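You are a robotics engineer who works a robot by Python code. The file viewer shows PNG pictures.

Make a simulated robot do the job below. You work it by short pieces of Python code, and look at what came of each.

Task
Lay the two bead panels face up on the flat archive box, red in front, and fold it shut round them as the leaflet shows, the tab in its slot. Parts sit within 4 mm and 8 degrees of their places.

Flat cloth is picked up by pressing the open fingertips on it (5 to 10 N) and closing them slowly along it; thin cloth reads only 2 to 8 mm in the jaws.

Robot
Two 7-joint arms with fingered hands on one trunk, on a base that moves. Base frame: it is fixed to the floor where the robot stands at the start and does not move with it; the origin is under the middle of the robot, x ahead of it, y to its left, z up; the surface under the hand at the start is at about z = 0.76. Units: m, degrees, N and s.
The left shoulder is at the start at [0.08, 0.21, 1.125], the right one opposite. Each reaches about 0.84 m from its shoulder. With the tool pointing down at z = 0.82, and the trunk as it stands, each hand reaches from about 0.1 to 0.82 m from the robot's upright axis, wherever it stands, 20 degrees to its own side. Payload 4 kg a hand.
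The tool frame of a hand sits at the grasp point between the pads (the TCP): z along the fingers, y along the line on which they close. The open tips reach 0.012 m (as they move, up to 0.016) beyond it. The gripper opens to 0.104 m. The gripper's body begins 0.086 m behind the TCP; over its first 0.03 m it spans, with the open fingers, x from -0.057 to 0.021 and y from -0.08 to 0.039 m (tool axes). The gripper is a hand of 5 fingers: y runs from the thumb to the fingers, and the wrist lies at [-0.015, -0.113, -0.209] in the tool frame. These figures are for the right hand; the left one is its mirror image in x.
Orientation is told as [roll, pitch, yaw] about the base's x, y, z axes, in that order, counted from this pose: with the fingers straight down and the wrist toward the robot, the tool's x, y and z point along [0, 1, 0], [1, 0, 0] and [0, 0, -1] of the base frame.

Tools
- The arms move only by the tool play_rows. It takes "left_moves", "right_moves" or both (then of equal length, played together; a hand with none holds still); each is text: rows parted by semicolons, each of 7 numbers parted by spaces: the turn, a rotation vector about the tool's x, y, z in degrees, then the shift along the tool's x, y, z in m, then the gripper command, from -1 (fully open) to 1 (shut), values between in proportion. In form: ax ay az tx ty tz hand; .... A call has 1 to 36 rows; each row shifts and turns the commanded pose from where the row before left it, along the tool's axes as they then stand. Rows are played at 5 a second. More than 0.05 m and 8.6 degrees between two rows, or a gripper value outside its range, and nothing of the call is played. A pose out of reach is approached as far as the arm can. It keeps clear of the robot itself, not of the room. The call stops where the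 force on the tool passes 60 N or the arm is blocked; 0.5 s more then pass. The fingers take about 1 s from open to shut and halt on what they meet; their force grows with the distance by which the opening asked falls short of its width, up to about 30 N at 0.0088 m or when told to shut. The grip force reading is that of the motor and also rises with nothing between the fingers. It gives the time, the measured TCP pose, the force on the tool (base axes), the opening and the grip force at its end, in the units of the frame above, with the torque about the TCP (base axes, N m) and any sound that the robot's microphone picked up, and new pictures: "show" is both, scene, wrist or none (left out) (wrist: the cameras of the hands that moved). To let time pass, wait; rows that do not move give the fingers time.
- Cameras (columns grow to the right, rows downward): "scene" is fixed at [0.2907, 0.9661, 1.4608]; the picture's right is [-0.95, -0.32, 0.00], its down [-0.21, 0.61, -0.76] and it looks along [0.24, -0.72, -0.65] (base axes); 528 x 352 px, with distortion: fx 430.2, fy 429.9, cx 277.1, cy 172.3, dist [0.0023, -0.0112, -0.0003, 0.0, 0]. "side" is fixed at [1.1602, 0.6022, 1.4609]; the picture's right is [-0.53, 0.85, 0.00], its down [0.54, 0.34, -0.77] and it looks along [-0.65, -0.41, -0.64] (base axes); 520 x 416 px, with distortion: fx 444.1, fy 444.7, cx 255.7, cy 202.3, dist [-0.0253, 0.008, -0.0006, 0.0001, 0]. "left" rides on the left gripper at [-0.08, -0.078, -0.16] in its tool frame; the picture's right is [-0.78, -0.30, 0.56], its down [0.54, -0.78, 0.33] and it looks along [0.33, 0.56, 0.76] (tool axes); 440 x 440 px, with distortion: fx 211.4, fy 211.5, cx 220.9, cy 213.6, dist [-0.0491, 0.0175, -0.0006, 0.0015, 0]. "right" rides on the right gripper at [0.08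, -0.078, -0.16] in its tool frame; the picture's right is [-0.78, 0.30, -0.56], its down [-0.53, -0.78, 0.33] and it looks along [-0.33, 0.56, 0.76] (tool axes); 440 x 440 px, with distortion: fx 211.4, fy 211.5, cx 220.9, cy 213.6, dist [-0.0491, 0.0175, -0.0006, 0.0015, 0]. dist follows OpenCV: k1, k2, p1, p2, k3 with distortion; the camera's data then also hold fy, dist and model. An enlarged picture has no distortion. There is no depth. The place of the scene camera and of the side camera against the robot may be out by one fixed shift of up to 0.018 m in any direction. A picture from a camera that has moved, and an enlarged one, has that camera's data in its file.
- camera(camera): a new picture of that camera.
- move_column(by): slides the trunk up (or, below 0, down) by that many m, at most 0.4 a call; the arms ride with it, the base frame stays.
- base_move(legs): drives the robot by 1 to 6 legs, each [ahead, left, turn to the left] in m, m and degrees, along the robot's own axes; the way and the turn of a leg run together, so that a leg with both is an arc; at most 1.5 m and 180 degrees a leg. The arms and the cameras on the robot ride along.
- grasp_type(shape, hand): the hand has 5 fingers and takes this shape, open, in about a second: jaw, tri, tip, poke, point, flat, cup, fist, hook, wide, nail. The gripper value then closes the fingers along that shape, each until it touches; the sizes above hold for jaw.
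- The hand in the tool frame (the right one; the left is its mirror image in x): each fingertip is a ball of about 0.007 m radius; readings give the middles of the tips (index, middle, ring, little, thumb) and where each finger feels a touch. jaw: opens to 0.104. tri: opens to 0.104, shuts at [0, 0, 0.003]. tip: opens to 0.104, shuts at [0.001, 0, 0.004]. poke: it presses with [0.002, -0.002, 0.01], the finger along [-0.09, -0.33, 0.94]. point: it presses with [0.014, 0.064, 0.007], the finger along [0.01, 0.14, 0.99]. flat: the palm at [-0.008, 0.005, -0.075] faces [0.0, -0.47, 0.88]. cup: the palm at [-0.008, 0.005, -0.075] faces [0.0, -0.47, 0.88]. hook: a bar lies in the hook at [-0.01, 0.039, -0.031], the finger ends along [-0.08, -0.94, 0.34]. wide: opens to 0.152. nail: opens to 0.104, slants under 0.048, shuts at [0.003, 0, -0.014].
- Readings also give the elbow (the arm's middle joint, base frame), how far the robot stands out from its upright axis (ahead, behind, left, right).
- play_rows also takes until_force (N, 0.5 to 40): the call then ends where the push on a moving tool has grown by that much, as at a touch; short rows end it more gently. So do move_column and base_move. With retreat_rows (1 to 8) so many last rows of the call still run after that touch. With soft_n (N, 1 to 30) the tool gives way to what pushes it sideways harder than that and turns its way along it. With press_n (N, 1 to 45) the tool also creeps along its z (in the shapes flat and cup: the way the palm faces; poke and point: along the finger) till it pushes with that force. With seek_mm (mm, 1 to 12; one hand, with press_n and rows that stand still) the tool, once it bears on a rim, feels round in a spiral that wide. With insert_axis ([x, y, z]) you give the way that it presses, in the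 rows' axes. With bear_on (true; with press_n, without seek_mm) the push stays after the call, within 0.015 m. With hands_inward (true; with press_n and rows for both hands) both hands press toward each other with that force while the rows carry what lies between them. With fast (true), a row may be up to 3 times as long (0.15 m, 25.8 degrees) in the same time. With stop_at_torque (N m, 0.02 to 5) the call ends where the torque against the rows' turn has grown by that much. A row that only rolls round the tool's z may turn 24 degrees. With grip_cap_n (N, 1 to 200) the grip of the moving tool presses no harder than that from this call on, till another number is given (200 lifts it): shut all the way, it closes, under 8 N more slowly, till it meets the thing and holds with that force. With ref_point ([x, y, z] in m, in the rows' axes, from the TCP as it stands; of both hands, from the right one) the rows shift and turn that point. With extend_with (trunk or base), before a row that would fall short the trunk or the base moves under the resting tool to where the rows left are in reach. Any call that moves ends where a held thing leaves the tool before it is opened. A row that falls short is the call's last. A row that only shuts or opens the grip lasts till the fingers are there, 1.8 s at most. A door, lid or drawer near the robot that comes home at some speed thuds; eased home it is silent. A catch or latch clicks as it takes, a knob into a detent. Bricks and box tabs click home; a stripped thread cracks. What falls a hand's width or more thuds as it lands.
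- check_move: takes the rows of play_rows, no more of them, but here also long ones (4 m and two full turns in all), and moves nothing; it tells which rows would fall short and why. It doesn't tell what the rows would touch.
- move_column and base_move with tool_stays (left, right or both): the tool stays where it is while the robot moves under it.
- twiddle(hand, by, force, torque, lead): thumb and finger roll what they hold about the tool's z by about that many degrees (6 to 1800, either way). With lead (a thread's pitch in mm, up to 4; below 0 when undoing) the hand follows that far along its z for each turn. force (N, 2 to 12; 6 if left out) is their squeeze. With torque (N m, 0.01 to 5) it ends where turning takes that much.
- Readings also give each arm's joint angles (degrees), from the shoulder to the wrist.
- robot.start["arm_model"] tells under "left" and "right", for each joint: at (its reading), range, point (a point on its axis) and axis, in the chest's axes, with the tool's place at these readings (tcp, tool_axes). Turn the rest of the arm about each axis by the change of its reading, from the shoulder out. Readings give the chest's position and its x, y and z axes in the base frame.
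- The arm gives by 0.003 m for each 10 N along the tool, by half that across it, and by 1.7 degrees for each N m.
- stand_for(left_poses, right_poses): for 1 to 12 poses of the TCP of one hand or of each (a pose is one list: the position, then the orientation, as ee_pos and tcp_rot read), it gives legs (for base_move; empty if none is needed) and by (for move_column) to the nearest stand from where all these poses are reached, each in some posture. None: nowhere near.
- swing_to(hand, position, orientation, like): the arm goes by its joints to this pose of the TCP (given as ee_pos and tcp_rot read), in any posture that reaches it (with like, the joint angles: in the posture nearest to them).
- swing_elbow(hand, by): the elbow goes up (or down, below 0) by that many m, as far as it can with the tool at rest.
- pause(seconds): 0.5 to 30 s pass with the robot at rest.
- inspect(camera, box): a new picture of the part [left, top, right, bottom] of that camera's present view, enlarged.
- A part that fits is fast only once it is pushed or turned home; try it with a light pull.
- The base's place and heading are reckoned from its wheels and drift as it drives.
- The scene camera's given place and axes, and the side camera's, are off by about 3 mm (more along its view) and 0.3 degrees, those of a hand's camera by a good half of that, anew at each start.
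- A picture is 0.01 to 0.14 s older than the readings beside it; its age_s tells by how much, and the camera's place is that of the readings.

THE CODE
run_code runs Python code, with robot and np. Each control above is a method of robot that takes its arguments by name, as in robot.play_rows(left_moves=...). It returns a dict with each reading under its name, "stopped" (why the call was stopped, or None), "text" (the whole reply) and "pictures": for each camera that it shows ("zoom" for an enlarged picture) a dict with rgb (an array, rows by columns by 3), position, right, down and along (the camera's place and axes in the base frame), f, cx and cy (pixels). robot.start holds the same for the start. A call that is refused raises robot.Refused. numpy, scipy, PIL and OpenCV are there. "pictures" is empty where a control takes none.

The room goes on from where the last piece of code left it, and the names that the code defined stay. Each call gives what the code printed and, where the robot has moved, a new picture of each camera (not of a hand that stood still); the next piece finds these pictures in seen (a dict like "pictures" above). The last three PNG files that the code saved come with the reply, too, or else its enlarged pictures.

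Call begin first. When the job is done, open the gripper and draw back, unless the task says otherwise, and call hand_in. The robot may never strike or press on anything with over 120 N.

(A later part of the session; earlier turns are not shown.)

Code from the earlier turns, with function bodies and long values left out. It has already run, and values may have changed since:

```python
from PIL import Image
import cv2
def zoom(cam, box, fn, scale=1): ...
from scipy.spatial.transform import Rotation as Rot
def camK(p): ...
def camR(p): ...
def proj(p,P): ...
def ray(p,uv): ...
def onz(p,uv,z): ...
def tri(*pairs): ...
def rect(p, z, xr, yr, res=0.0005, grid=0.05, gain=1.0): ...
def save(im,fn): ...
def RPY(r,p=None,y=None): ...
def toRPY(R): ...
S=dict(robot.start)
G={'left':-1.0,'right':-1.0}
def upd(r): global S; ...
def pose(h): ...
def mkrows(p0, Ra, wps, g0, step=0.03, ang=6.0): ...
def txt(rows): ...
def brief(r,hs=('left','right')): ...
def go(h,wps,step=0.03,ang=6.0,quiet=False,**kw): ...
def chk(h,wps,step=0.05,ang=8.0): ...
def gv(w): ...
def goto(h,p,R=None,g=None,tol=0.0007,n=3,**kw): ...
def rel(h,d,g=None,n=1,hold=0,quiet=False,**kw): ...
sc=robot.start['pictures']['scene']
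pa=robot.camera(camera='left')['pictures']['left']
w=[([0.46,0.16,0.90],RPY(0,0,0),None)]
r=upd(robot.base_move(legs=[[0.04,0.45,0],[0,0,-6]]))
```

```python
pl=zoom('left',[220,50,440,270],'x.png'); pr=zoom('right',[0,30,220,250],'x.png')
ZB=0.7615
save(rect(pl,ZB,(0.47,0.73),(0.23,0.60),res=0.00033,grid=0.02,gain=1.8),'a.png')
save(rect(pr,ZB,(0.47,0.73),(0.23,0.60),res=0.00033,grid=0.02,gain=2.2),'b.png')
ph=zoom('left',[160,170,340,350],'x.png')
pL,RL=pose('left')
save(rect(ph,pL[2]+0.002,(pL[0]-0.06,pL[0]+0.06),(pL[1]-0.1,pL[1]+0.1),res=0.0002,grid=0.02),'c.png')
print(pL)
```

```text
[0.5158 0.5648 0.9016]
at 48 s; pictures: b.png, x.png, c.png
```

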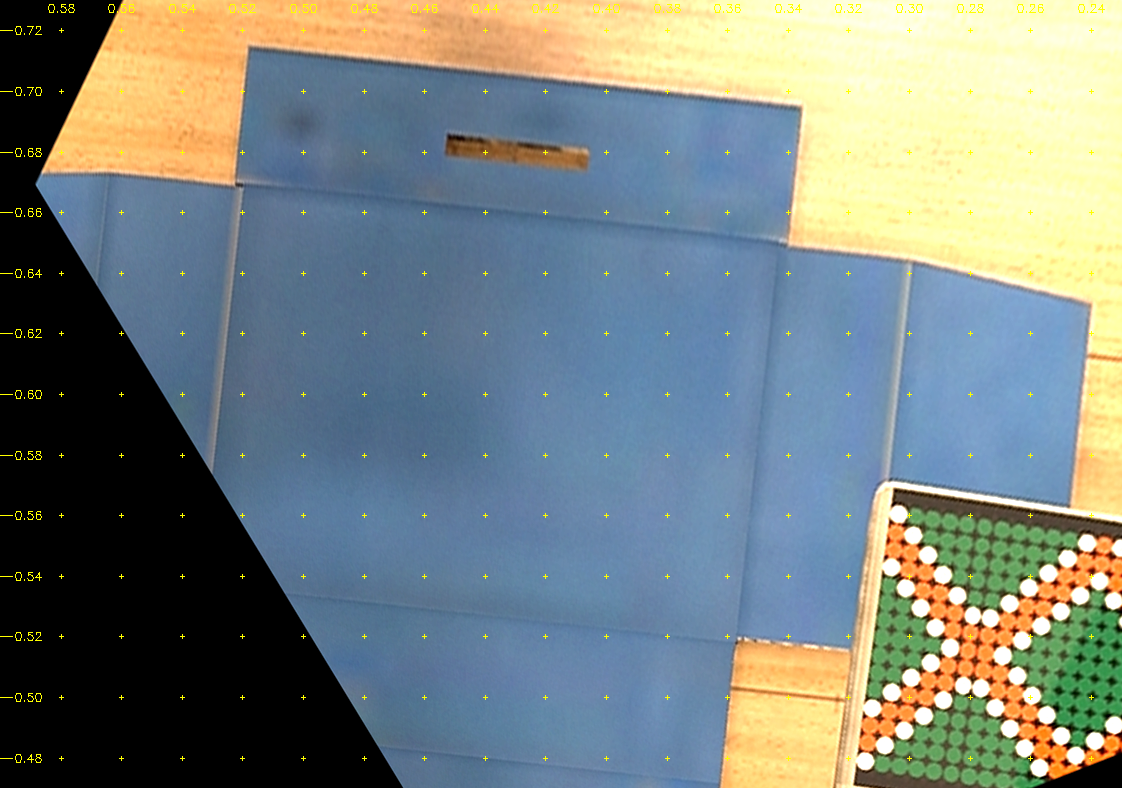

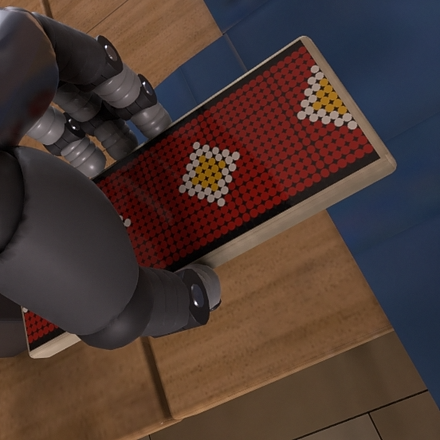

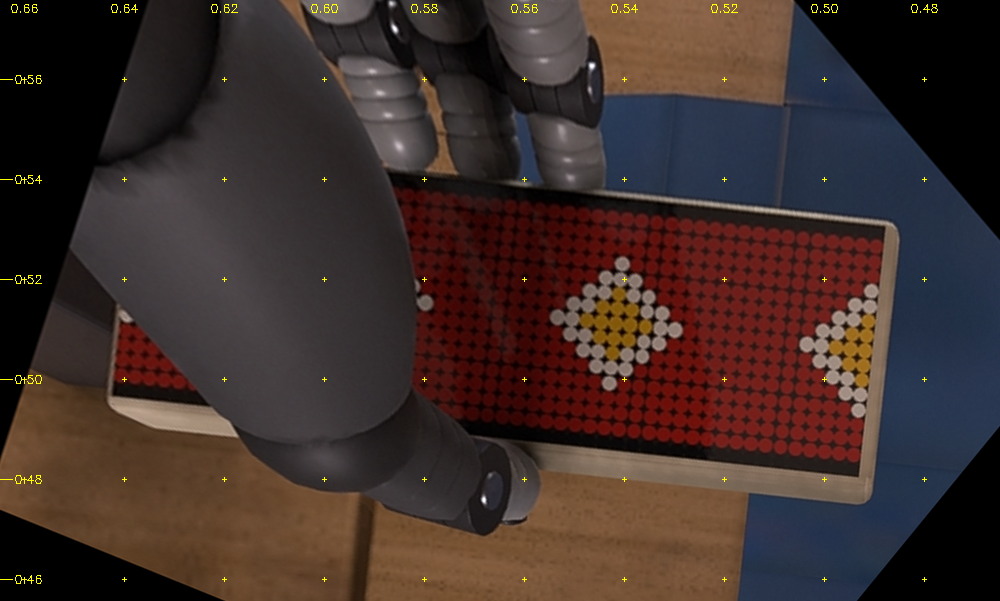

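```python
def zoom(cam, box, fn=None, scale=1, gain=1):
    r=robot.inspect(camera=cam, box=[int(v) for v in box])
    p=r['pictures']['zoom']
    if fn:
        im=Image.fromarray(np.clip(p['rgb']*float(gain),0,255).astype(np.uint8))
        if scale!=1: im=im.resize((int(im.width*scale),int(im.height*scale)),Image.LANCZOS)
        im.save(fn)
    return p
save(rect(pl,ZB,(0.47,0.73),(0.23,0.60),res=0.00033,grid=0.02,gain=1.8),'a.png')
ph=zoom('right',[110,170,290,350]); pR,RR=pose('right')
save(rect(ph,pR[2]+0.003,(pR[0]-0.06,pR[0]+0.06),(pR[1]-0.1,pR[1]+0.1),res=0.0002,grid=0.02),'c.png'); print(pR)
```

```text
[0.4426 0.2544 0.9026]
at 48 s; pictures: a.png, c.png
```

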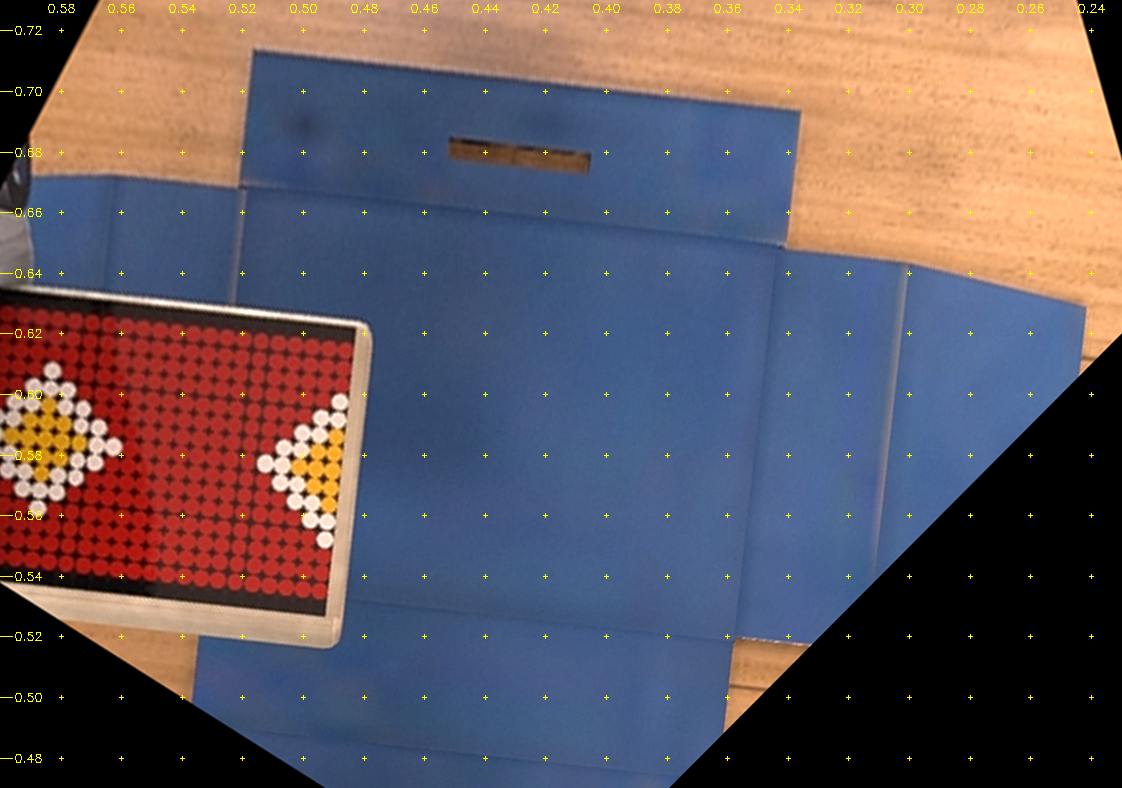

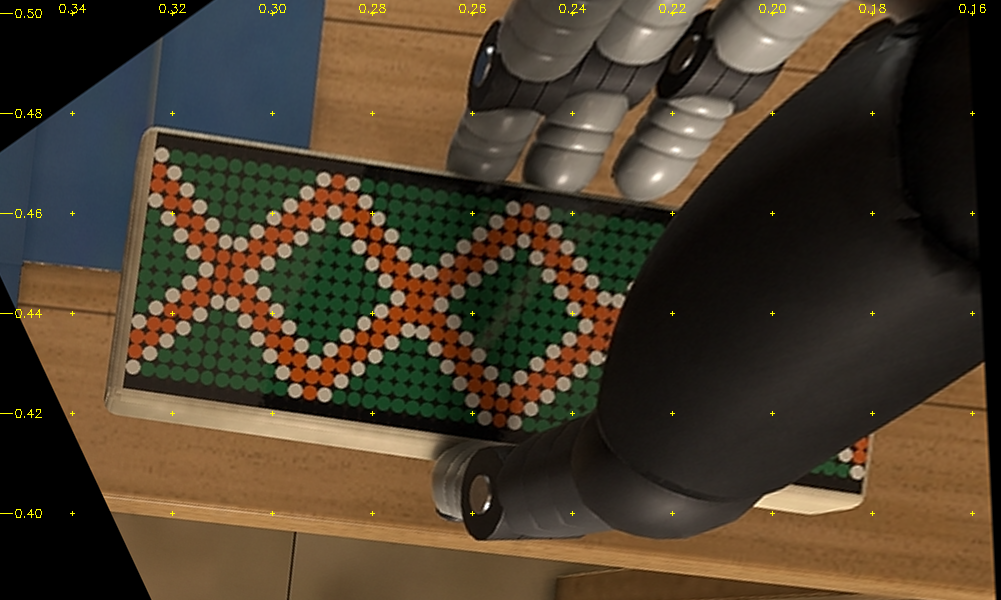

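```python
BC=np.array([0.5937,0.4385,0.76]); BY=-5.95
def RB(): return Rot.from_euler('z',BY,degrees=True).as_matrix()
def B(X,Y=None,Z=None):
    v=np.array(X if Y is None else [X,Y,Z],float); return BC+v@RB().T
def toB(p): return (np.array(p,float)-BC)@RB()
def BR(r,p,y): return RB()@RPY(r,p,y)
def brect(p,Z,Xr,Yr,res=0.0003,grid=0.02,gain=1.5,lines=True):
    xs=np.arange(Xr[1],Xr[0],-res); ys=np.arange(Yr[1],Yr[0],-res)
    X,Y=np.meshgrid(xs,ys,indexing='ij')
    uv=proj(p,B(np.stack([X,Y,np.full_like(X,Z)],-1))).astype(np.float32)
    im=cv2.remap(np.ascontiguousarray(p['rgb']),uv[...,0],uv[...,1],cv2.INTER_CUBIC)
    im=np.clip(im.astype(float)*gain,0,255).astype(np.uint8)
    for x in np.arange(np.ceil(Xr[0]/grid)*grid,Xr[1],grid):
        r=int(round((Xr[1]-x)/res)); cv2.putText(im,'%d'%round(x*1000),(2,r+4),0,0.4,(255,255,0),1)
        for y in np.arange(np.ceil(Yr[0]/grid)*grid,Yr[1],grid):
            c=int(round((Yr[1]-y)/res)); cv2.drawMarker(im,(c,r),(255,255,0),cv2.MARKER_CROSS,5,1)
    for y in np.arange(np.ceil(Yr[0]/grid)*grid,Yr[1],grid):
        c=int(round((Yr[1]-y)/res)); cv2.putText(im,'%d'%round(y*1000),(c-12,12),0,0.4,(255,255,0),1)
    return im
def brief(r,hs=('left','right'),touch=True):
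    s='t=%.1f stop=%s'%(r['t'],(r['stopped'] or '')[:110])
    for h in hs:
        R=RPY(r[h+'_tcp_rot'])
        s+='\n %s B=%s rot=%s F=%s w=%.4f g=%.1f elb=%s'%(h,np.round(toB(r[h+'_ee_pos'])*1000,1).tolist(),np.round(toRPY(RB().T@R),1).tolist(),np.round(np.array(r.get(h+'_mean force',r[h+'_wrist_force']))@RB(),2).tolist(),r[h+'_width'],r[h+'_grasp_force'],np.round(r[h+'_elbow'],2).tolist())
        if touch and r.get(h+'_touch'): s+='\n   touch(B) '+str([None if t is None else np.round(toB(np.array(r[h+'_ee_pos'])+R@np.array(t))*1000,1).tolist() for t in r[h+'_touch']])
    for k in r:
        if k not in robot.start and r[k] is not None and not any(x in k for x in('touch','mean force','joints allow')): s+='\n  %s: %s'%(k,r[k])
    print(s)
go('left',[([0.40,0.66,0.92],RPY(0,0,-6),None)])
offG=np.array([-0.0023,-0.0029,0]); 
w=[(B(np.array([-0.030,0,0.10])-offG),BR(0,0,1.0),None),(B(np.array([-0.030,0,0.025])-offG),None,None)]
chk('right',w); go('right',w); rel('right',[0,0,0],hold=2)
pr=zoom('right',[60,100,300,340])
save(brect(pr,0.0015,(-0.10,0.12),(-0.11,0.14),res=0.00025,gain=2),'a.png')
```

```text
t=49.5 stop=
 left B=[-210.5, 197.5, 161.1] rot=[-0.1, -0.1, -0.2] F=[0.07, -0.7, -1.3] w=0.0501 g=10.0 elb=[0.18, 0.92, 0.99]
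   touch(B) [[-183.7, 191.7, 157.6], [-184.8, 208.9, 156.7], [-185.4, 225.1, 160.7], None, [-239.9, 197.5, 157.9]]
  left hand out of reach, approached as far as the arm can: row 6 (row 6: the arm would meet the robot's body; short by 0.003 m and 0.0 degrees)
every row is in reach
right fingertips at the last pose, as now bent (base frame): [[0.598, 0.447, 0.78], [0.597, 0.43, 0.78], [0.595, 0.414, 0.784], [0.59, 0.399, 0.796], [0.531, 0.447, 0.781]]
t=52.4 stop=
 right B=[-29.2, 2.6, 22.8] rot=[0.1, 0.1, 1.0] F=[0.63, -0.24, -0.4] w=0.0501 g=10.3 elb=[0.16, 0.43, 0.9]
   touch(B) [[-2.7, 9.8, 18.5], [-2.1, -7.7, 18.7], [-1.9, -24.1, 20.8], None, [-58.7, 3.3, 19.9]]
t=53.1 stop=
 right B=[-29.1, 2.5, 23.0] rot=[0.1, 0.1, 0.9] F=[0.17, -0.08, -0.64] w=0.0501 g=9.9 elb=[0.16, 0.43, 0.9]
   touch(B) [[-1.9, 9.1, 18.0], [-2.5, -8.1, 18.8], [-0.8, -23.9, 21.4], None, [-59.3, 1.9, 20.2]]
at 53 s; pictures: scene, right, left, side, a.png
```

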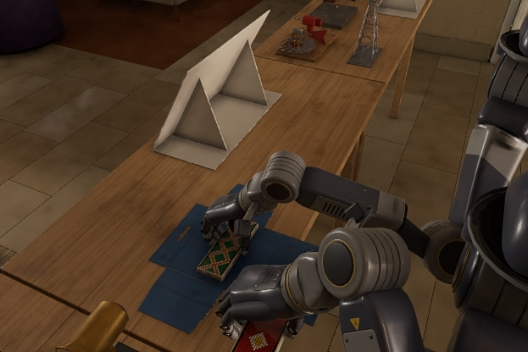

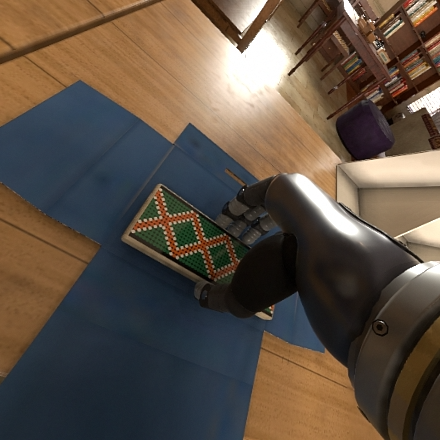

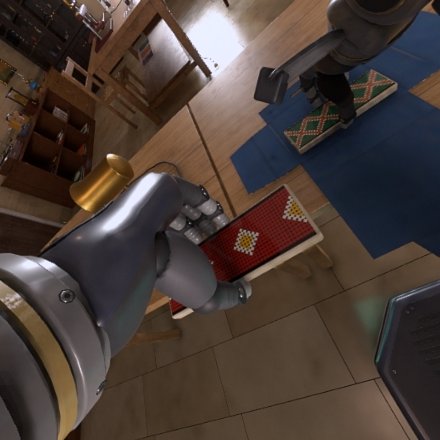

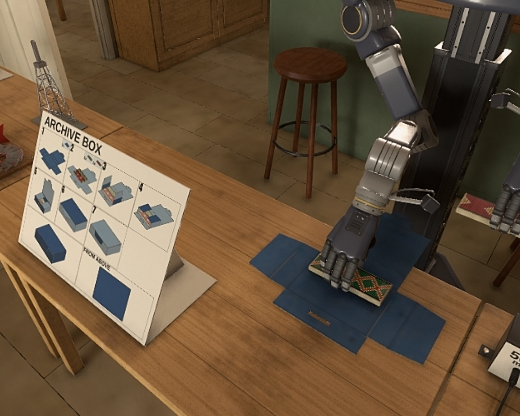

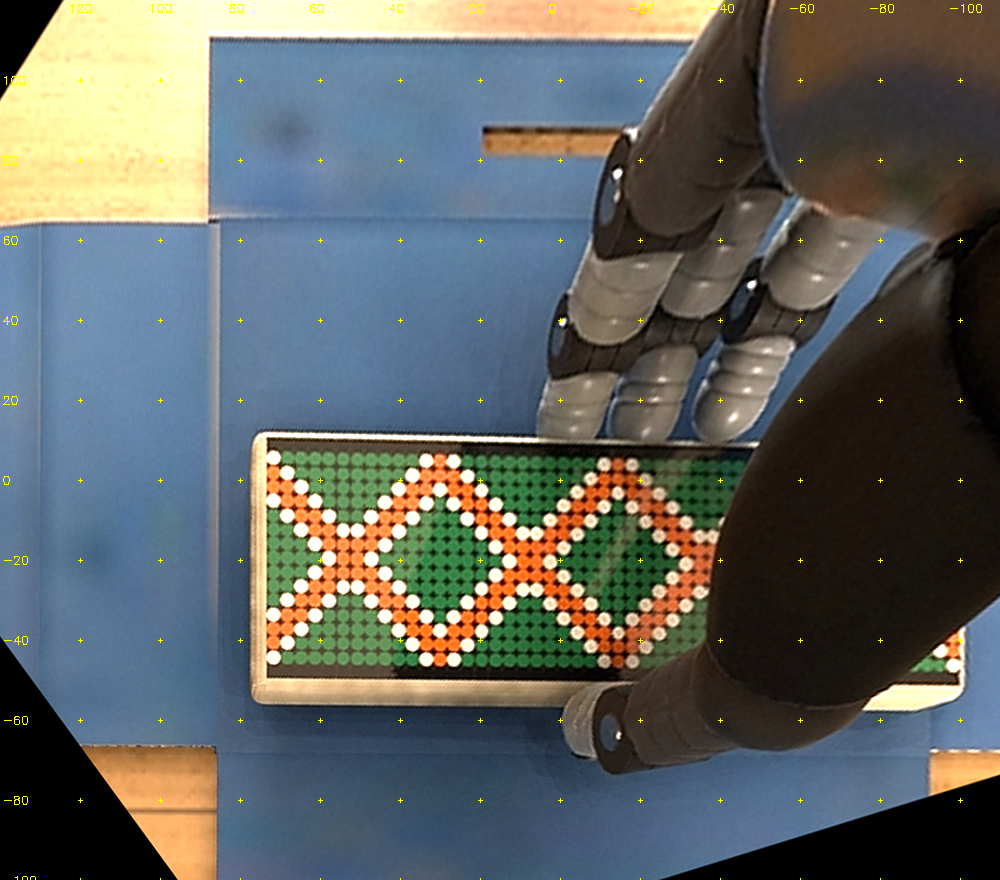

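```python
def relB(h,d,**kw): return rel(h,RB()@np.array(d,float),**kw)
relB('right',[0,-0.002,-0.004],n=2,hold=1)
relB('right',[0,0,-0.008],n=8,until_force=2.0)
pr=zoom('right',[60,100,300,340])
a=brect(pr,0.0015,(-0.08,0.08),(-0.11,0.11),res=0.00025,gain=2); b=brect(pr,0.0175,(-0.08,0.08),(-0.11,0.11),res=0.00025,gain=2)
save(a,'a.png');save(b,'b.png')
```

```text
t=54.1 stop=
 right B=[-28.7, 0.7, 20.1] rot=[0.1, 0.1, 0.9] F=[1.35, 0.54, -0.5] w=0.0501 g=9.7 elb=[0.16, 0.42, 0.9]
   touch(B) [[-1.5, 7.3, 16.6], [-1.3, -10.0, 15.7], [-1.6, -25.7, 18.2], None, [-58.8, 1.0, 17.2]]
t=56.1 stop=stopped in row 7 (right hand): the force on the tool changed by as much as was asked; the commanded pose now l
 right B=[-27.1, 0.7, 16.6] rot=[-0.0, 0.1, 0.9] F=[-0.6, -0.97, 0.0] w=0.0501 g=9.8 elb=[0.16, 0.43, 0.9]
   touch(B) [[0.1, 7.2, 12.4], [-0.1, -9.7, 12.5], [0.8, -25.6, 14.2], None, [-57.0, -0.1, 13.7]]
  stopped in row 7 (right hand): the force on the tool changed by as much as was asked; the commanded pose now lies on the row's line, as far along as the tool got
at 56 s; pictures: scene, right, side, a.png, b.png
```

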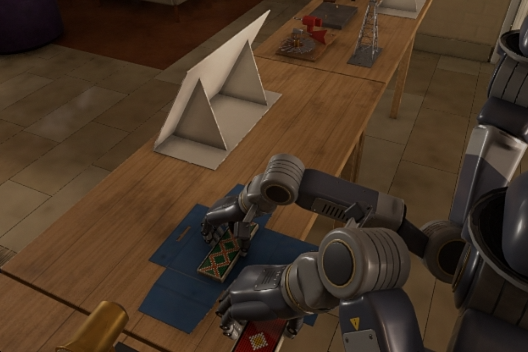

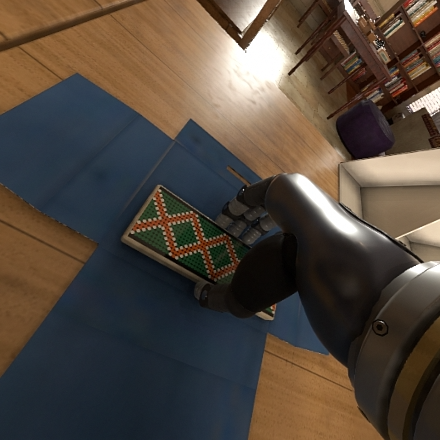

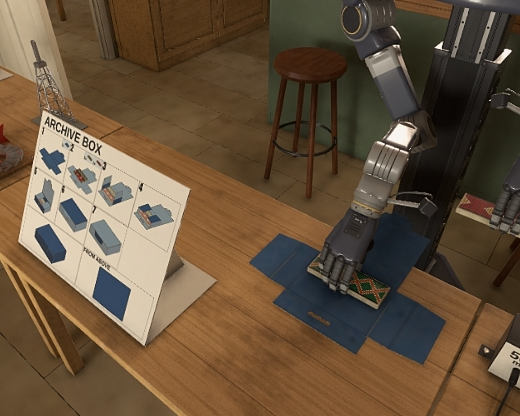

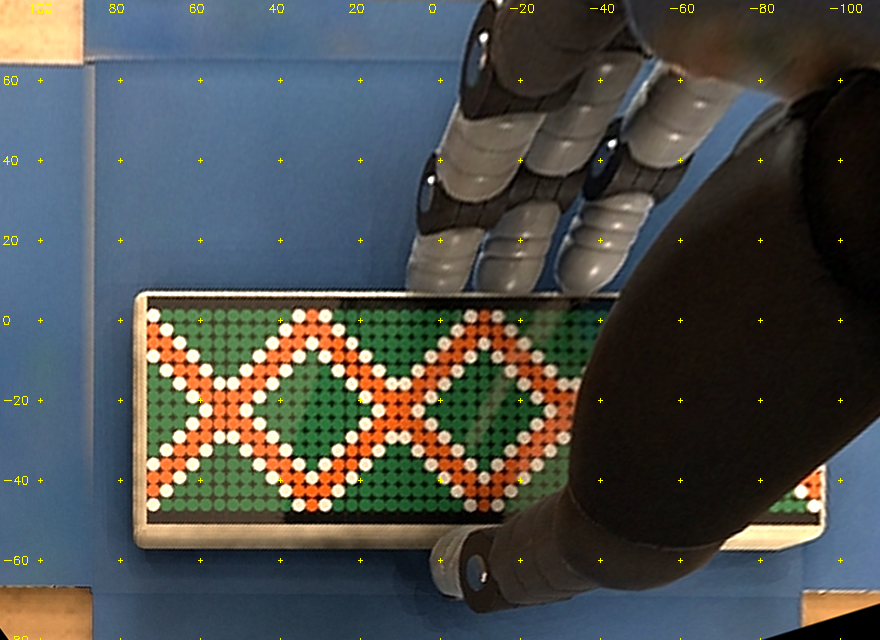

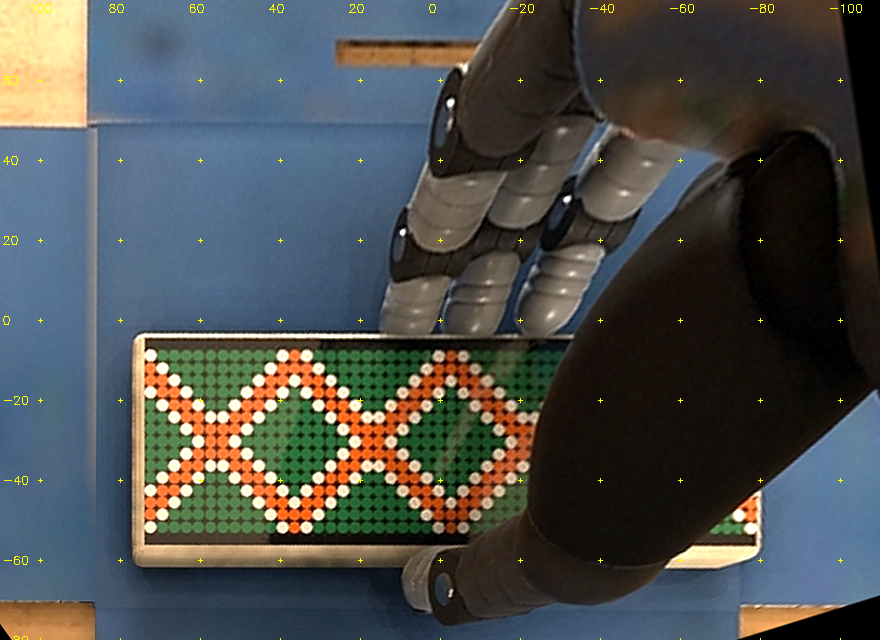

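```python
relB('right',[-0.001,0,0],n=1,hold=2)
relB('right',[0,0,0],g=gv(0.066),hold=3)
relB('right',[0,0,0.06],n=4,quiet=True)
go('right',[(B(-0.08,-0.24,0.14),BR(0,0,0),None)])
offR=np.array([-0.0022,0.0004,0])
w=[(B(-0.06,0.05,0.12),BR(0,0,-0.5),None),(B(np.array([0.049,0,0.07])-offR),None,None),(B(np.array([0.049,0,0.036])-offR),None,None)]
chk('left',w); go('left',w); relB('left',[0,0,0],hold=2)
pl=zoom('left',[140,110,400,370])
a=brect(pl,0.0015,(-0.08,0.12),(-0.11,0.11),res=0.00025,gain=2); b=brect(pl,0.0175,(-0.08,0.08),(-0.11,0.11),res=0.00025,gain=2)
save(a,'a.png');save(b,'b.png')
```

```text
t=56.7 stop=
 right B=[-29.0, 0.2, 17.1] rot=[-0.0, 0.1, 1.0] F=[-0.13, 0.18, -0.18] w=0.0501 g=10.2 elb=[0.16, 0.42, 0.9]
   touch(B) [[-2.1, 7.0, 13.0], [-1.6, -10.7, 13.3], [-1.5, -26.3, 14.9], None, [-59.3, -0.3, 14.2]]
t=58.5 stop=
 right B=[-29.2, 0.2, 15.6] rot=[0.1, 0.1, 0.9] F=[0.14, 0.22, 0.2] w=0.0664 g=0.2 elb=[0.16, 0.42, 0.9]
t=62.6 stop=
 right B=[-79.3, -238.1, 138.7] rot=[0.1, 0.0, 0.1] F=[0.2, 0.02, 0.3] w=0.0664 g=0.1 elb=[0.24, 0.39, 0.91]
every row is in reach
left fingertips at the last pose, as now bent (base frame): [[0.674, 0.424, 0.791], [0.676, 0.441, 0.791], [0.677, 0.457, 0.795], [0.675, 0.473, 0.807], [0.608, 0.438, 0.792]]
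t=66.7 stop=
 left B=[50.9, 1.6, 33.8] rot=[0.0, 0.0, -0.2] F=[-0.41, 1.06, -1.3] w=0.0501 g=10.0 elb=[0.4, 0.73, 0.99]
   touch(B) [[78.4, -4.0, 30.2], [76.1, 12.6, 29.5], [77.6, 28.8, 33.3], None, [19.7, 1.6, 31.0]]
t=67.4 stop=
 left B=[50.8, 1.5, 33.8] rot=[0.0, 0.0, -0.2] F=[0.13, -0.4, -0.7] w=0.0502 g=9.8 elb=[0.4, 0.73, 0.99]
   touch(B) [[77.9, -5.3, 29.8], [76.9, 13.5, 29.8], [77.1, 28.7, 32.3], None, [20.1, 1.9, 30.6]]
at 67 s; pictures: scene, right, left, side, a.png, b.png
```

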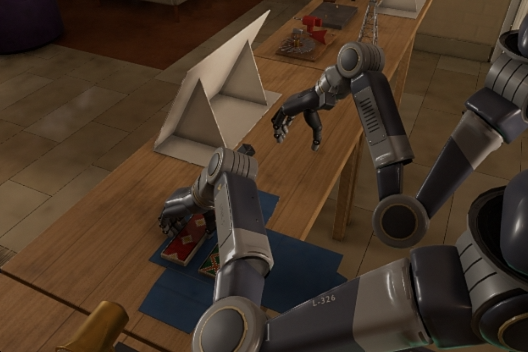

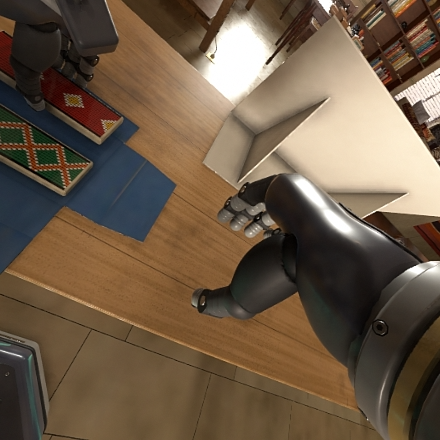

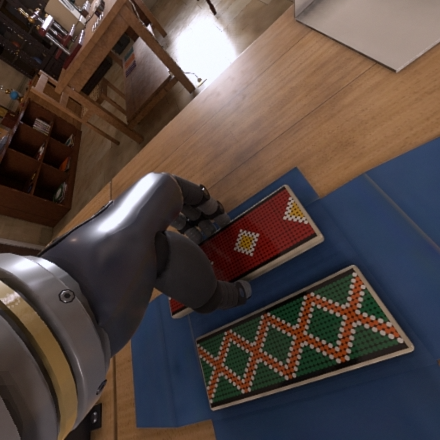

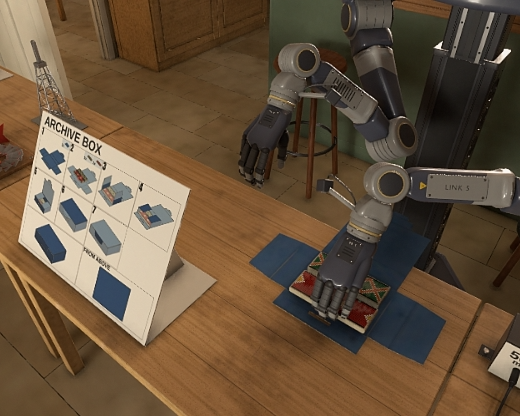

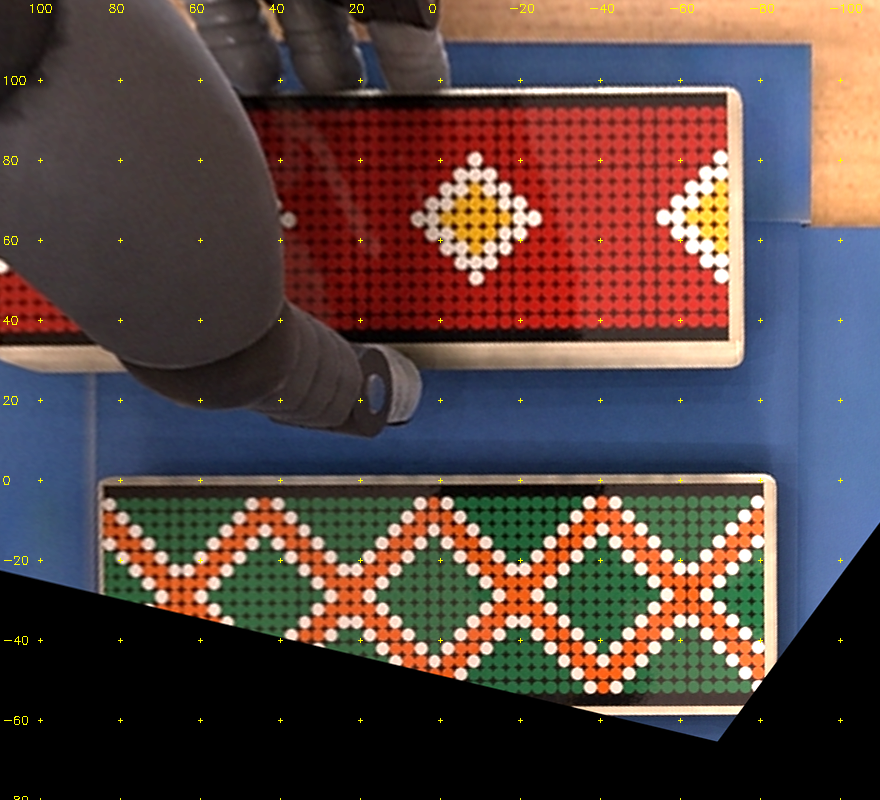

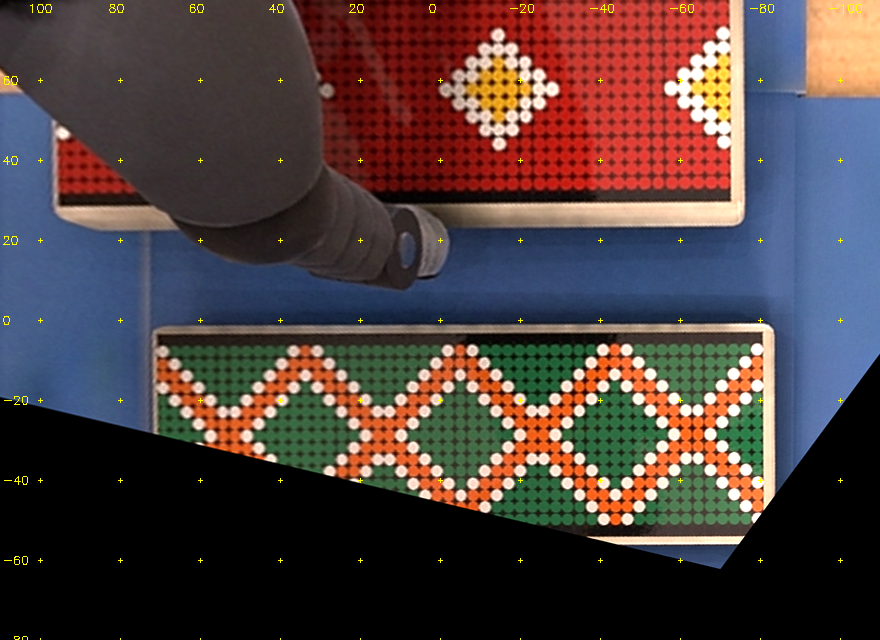

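```python
relB('left',[0.003,-0.005,-0.013],n=3,hold=1)
relB('left',[0,0,-0.008],n=8,until_force=2.0)
pl=zoom('left',[140,110,400,370])
a=brect(pl,0.0015,(-0.08,0.12),(-0.11,0.11),res=0.00025,gain=2); b=brect(pl,0.0135,(-0.08,0.12),(-0.11,0.11),res=0.00025,gain=2)
save(a,'a.png');save(b,'b.png')
```

```text
t=68.5 stop=
 left B=[53.2, -4.2, 20.8] rot=[0.0, 0.0, -0.2] F=[-0.09, -2.02, -0.4] w=0.0502 g=9.9 elb=[0.4, 0.72, 0.98]
   touch(B) [[80.4, -11.3, 16.6], [79.3, 7.7, 16.9], [79.0, 22.7, 19.7], None, [22.0, -4.1, 17.4]]
t=70.7 stop=stopped in row 8 (left hand): the force on the tool changed by as much as was asked; the commanded pose now li
 left B=[53.6, -4.7, 16.1] rot=[0.2, 0.0, -0.3] F=[-0.24, 0.38, -0.3] w=0.0504 g=10.1 elb=[0.4, 0.73, 0.98]
   touch(B) [[81.1, -11.4, 11.5], [80.2, 6.7, 13.0], [79.6, 22.6, 14.9], None, [22.9, -4.9, 13.2]]
  stopped in row 8 (left hand): the force on the tool changed by as much as was asked; the commanded pose now lies on the row's line, as far along as the tool got
at 71 s; pictures: scene, left, side, a.png, b.png
```

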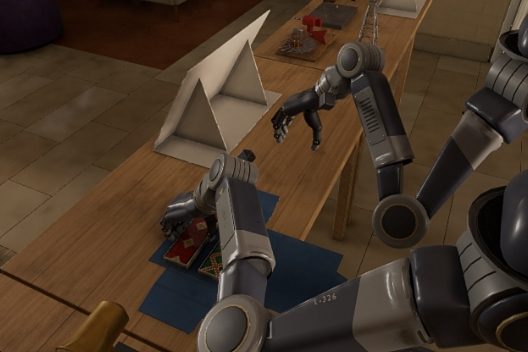

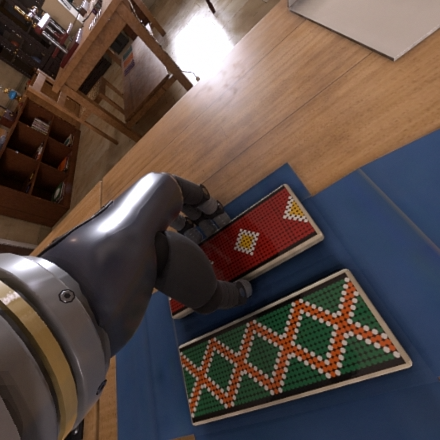

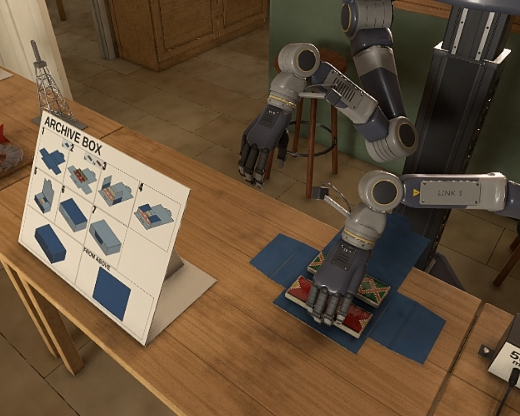

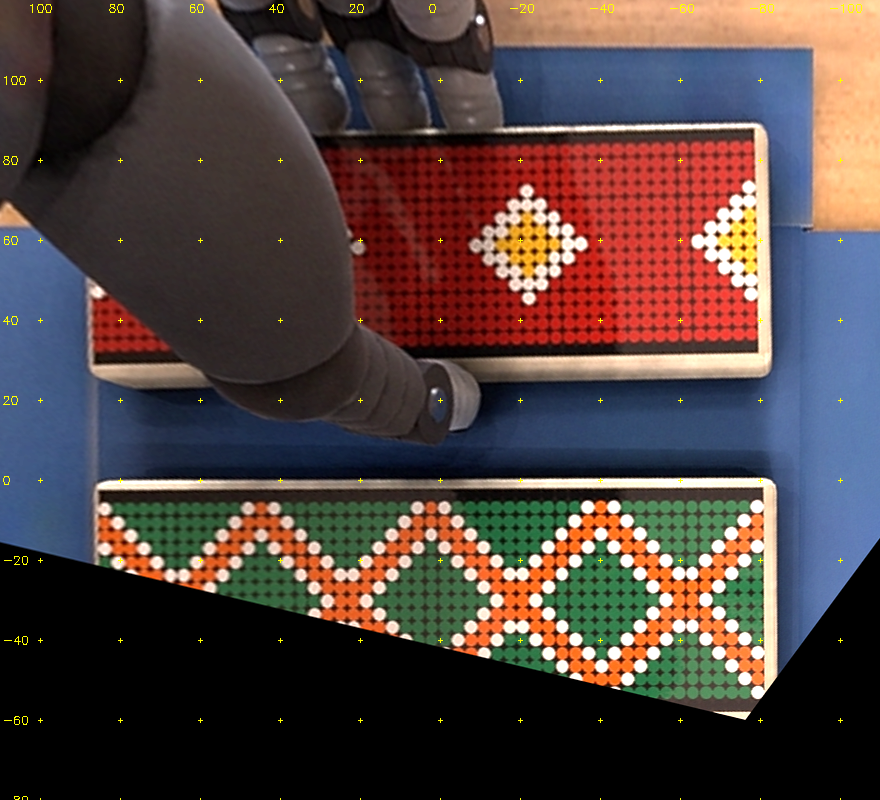

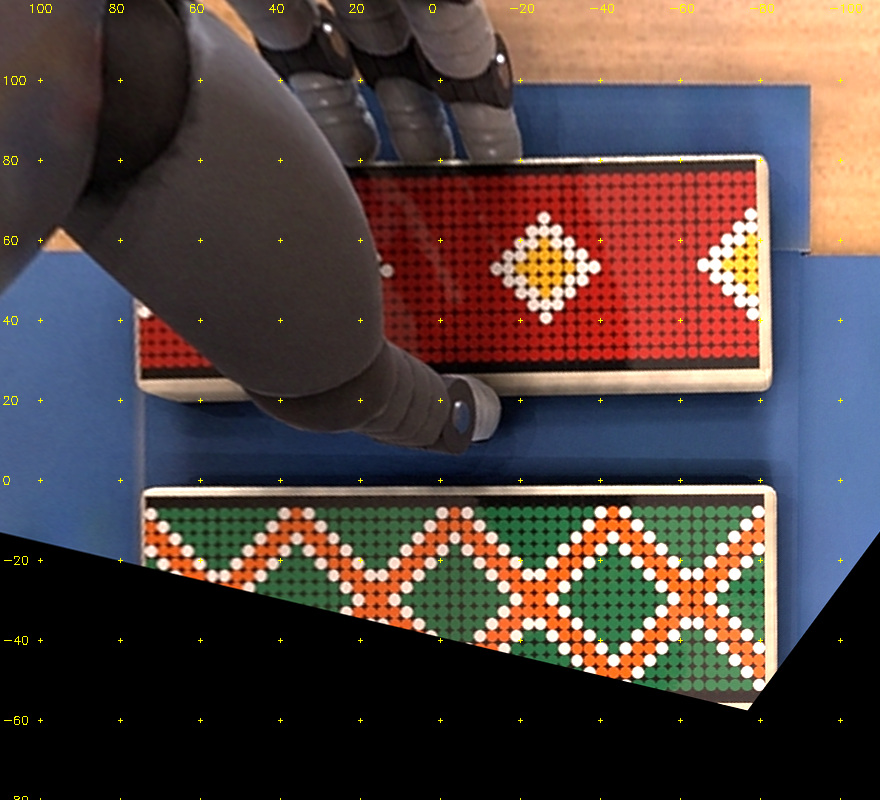

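```python
relB('left',[0.001,0.0013,0],n=1,hold=2)
relB('left',[0,0,0],g=gv(0.062),hold=3)
relB('left',[0,0,0.03],n=3,quiet=True)
goto('left',B(-0.0265,-0.005,0.040),BR(0,0,0),gv(0.062),tol=0.001,n=1)
relB('left',[0,0,-0.023],n=8,until_force=2.0)
pl=zoom('left',[140,110,400,370],'a.png',2,1.5)
```

```text
t=71.3 stop=
 left B=[53.7, -2.1, 16.0] rot=[0.2, 0.0, -0.3] F=[0.16, 0.08, -0.52] w=0.0504 g=10.4 elb=[0.4, 0.72, 0.98]
   touch(B) [[80.7, -9.1, 11.4], [79.3, 9.3, 12.8], [79.9, 25.6, 16.1], None, [22.2, -2.0, 12.7]]
t=72.9 stop=
 left B=[53.7, -2.1, 16.2] rot=[0.2, 0.0, -0.3] F=[0.12, -0.09, -0.17] w=0.0628 g=0.1 elb=[0.4, 0.72, 0.98]
t=75.3 stop=
 left B=[-26.4, -5.7, 39.4] rot=[-0.1, 0.0, 0.4] F=[1.07, 0.31, -0.8] w=0.0628 g=0.0 elb=[0.39, 0.75, 0.97]
t=77.2 stop=
 left B=[-27.0, -7.8, 16.1] rot=[-0.1, 0.0, 0.4] F=[-0.92, 1.11, 1.4] w=0.0633 g=0.1 elb=[0.38, 0.75, 0.96]
   touch(B) [None, [23.5, 3.8, 15.0], None, None, [-59.0, -8.5, 13.0]]
at 77 s; pictures: scene, left, side, a.png
```

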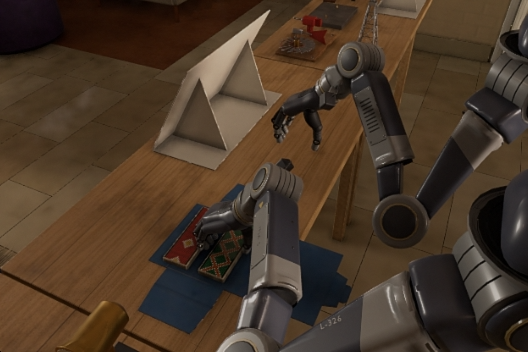

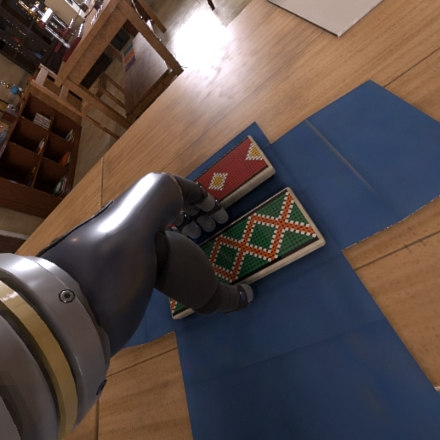

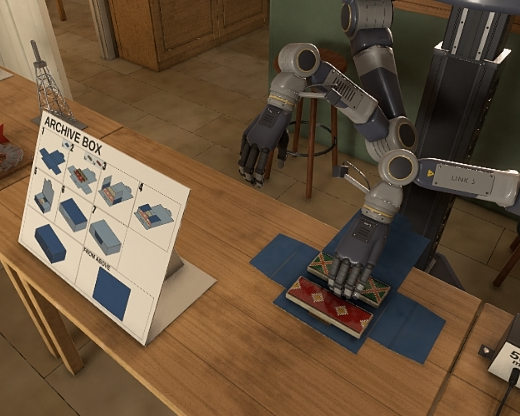

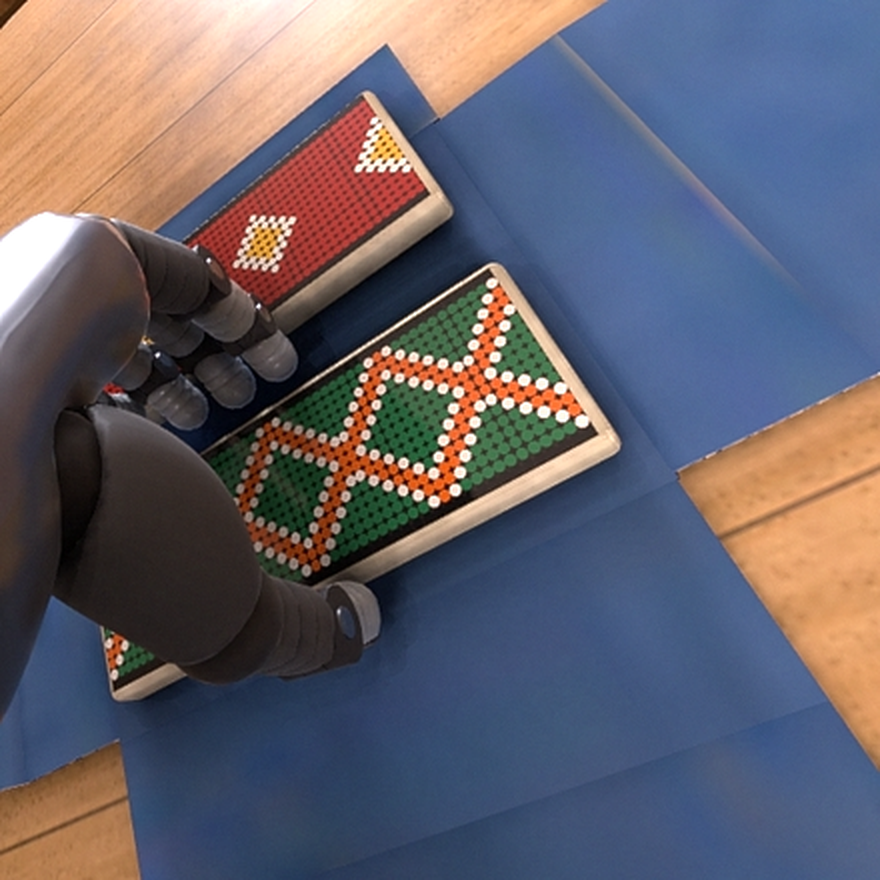

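```python
relB('left',[0,0,0],g=1,hold=2,grip_cap_n=10)
relB('left',[-0.002,0.003,0.0005],n=2,hold=3)
def chkpan(cam='left',box=[140,110,400,370]):
    pl=zoom(cam,box)
    a=brect(pl,0.0015,(-0.08,0.12),(-0.11,0.11),res=0.00025,gain=2); b=brect(pl,0.0135,(-0.08,0.12),(-0.11,0.11),res=0.00025,gain=2)
    save(a,'a.png');save(b,'b.png'); return pl
pl=chkpan()
```

```text
t=78.8 stop=
 left B=[-26.5, -7.9, 15.6] rot=[-0.1, -0.1, 0.4] F=[-0.07, -0.17, 0.12] w=0.0502 g=9.9 elb=[0.38, 0.75, 0.96]
   touch(B) [[-0.1, -13.2, 11.3], [-1.5, 3.4, 11.7], [-0.9, 20.0, 15.1], None, [-57.5, -7.8, 12.2]]
t=79.8 stop=
 left B=[-30.1, -3.2, 15.9] rot=[-0.1, 0.0, 0.4] F=[0.0, -0.31, 0.22] w=0.0498 g=9.8 elb=[0.38, 0.75, 0.96]
   touch(B) [[-4.1, -9.5, 11.0], [-5.1, 8.3, 11.7], [-4.8, 25.2, 14.9], None, [-61.3, -3.6, 12.5]]
at 80 s; pictures: scene, left, side, a.png, b.png
```

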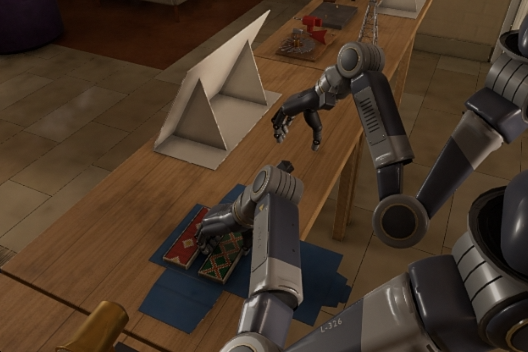

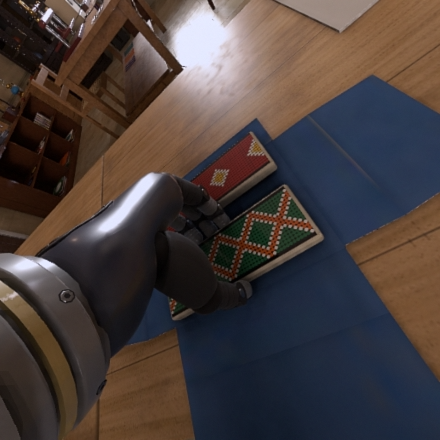

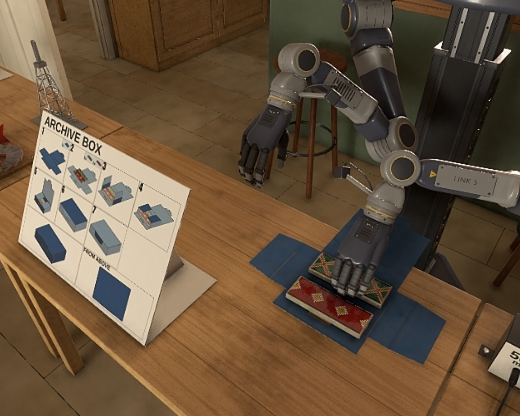

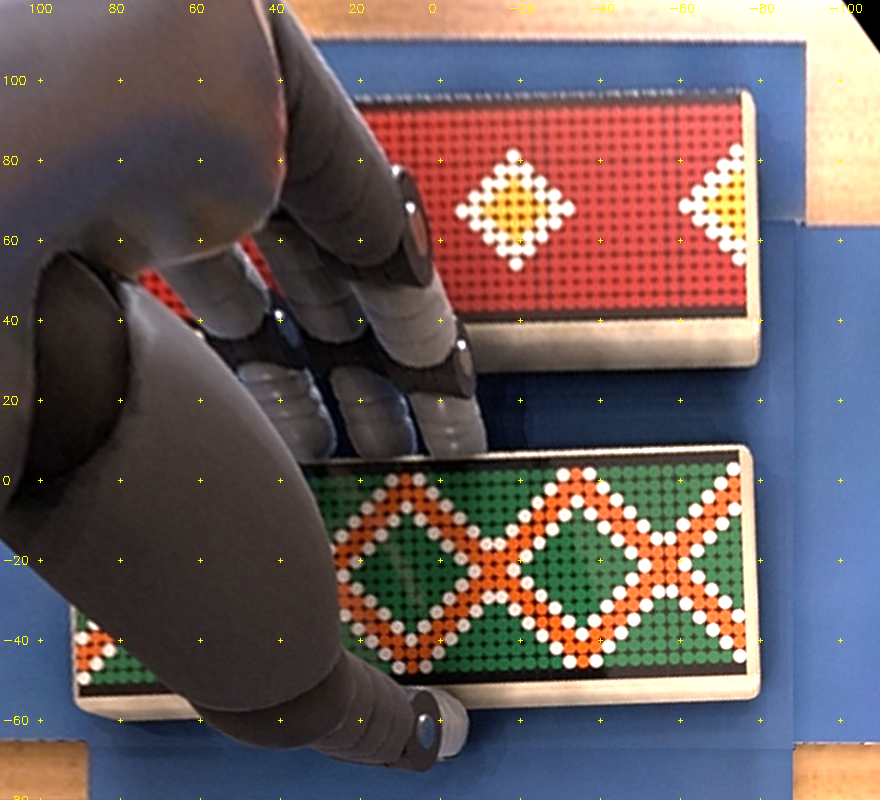

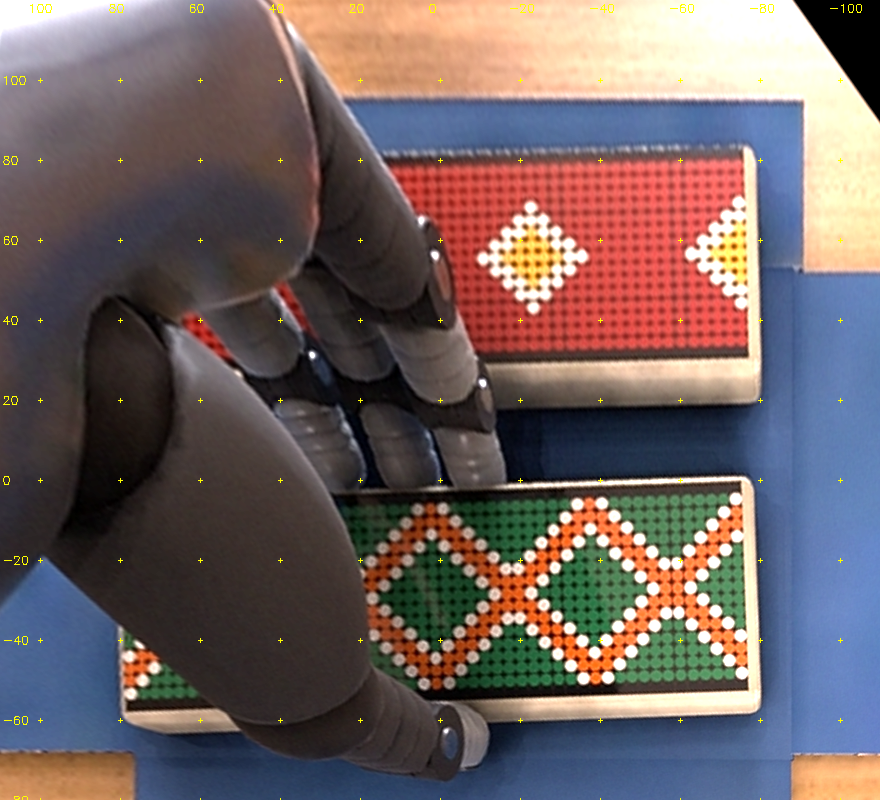

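```python
def turn(h,rv,d=(0,0,0),n=1,hold=2,g=None,quiet=False,**kw):
    p,R=pose(h); R1=Rot.from_rotvec(RB()@np.radians(rv)).as_matrix()@R
    rows=mkrows(p,R,[(p+RB()@np.array(d,float),R1,g,n)],G[h]); rows+=[[0]*6+[rows[-1][6]]]*hold
    r=upd(robot.play_rows(**{h+'_moves':txt(rows)},**kw)); G[h]=rows[-1][6]
    if not quiet: brief(r,(h,))
    return r
turn('left',[0,0,-2.2],[-0.001,-0.0003,0],n=2)
pl=chkpan()
```

```text
t=80.7 stop=
 left B=[-30.7, -2.4, 16.1] rot=[0.1, -0.1, -1.7] F=[0.11, 0.31, 0.07] w=0.0498 g=10.0 elb=[0.37, 0.76, 0.96]
   touch(B) [[-4.8, -9.1, 11.8], [-5.3, 7.8, 12.3], [-5.0, 25.3, 15.6], None, [-61.7, -1.3, 13.3]]
at 81 s; pictures: scene, side, a.png, b.png
```

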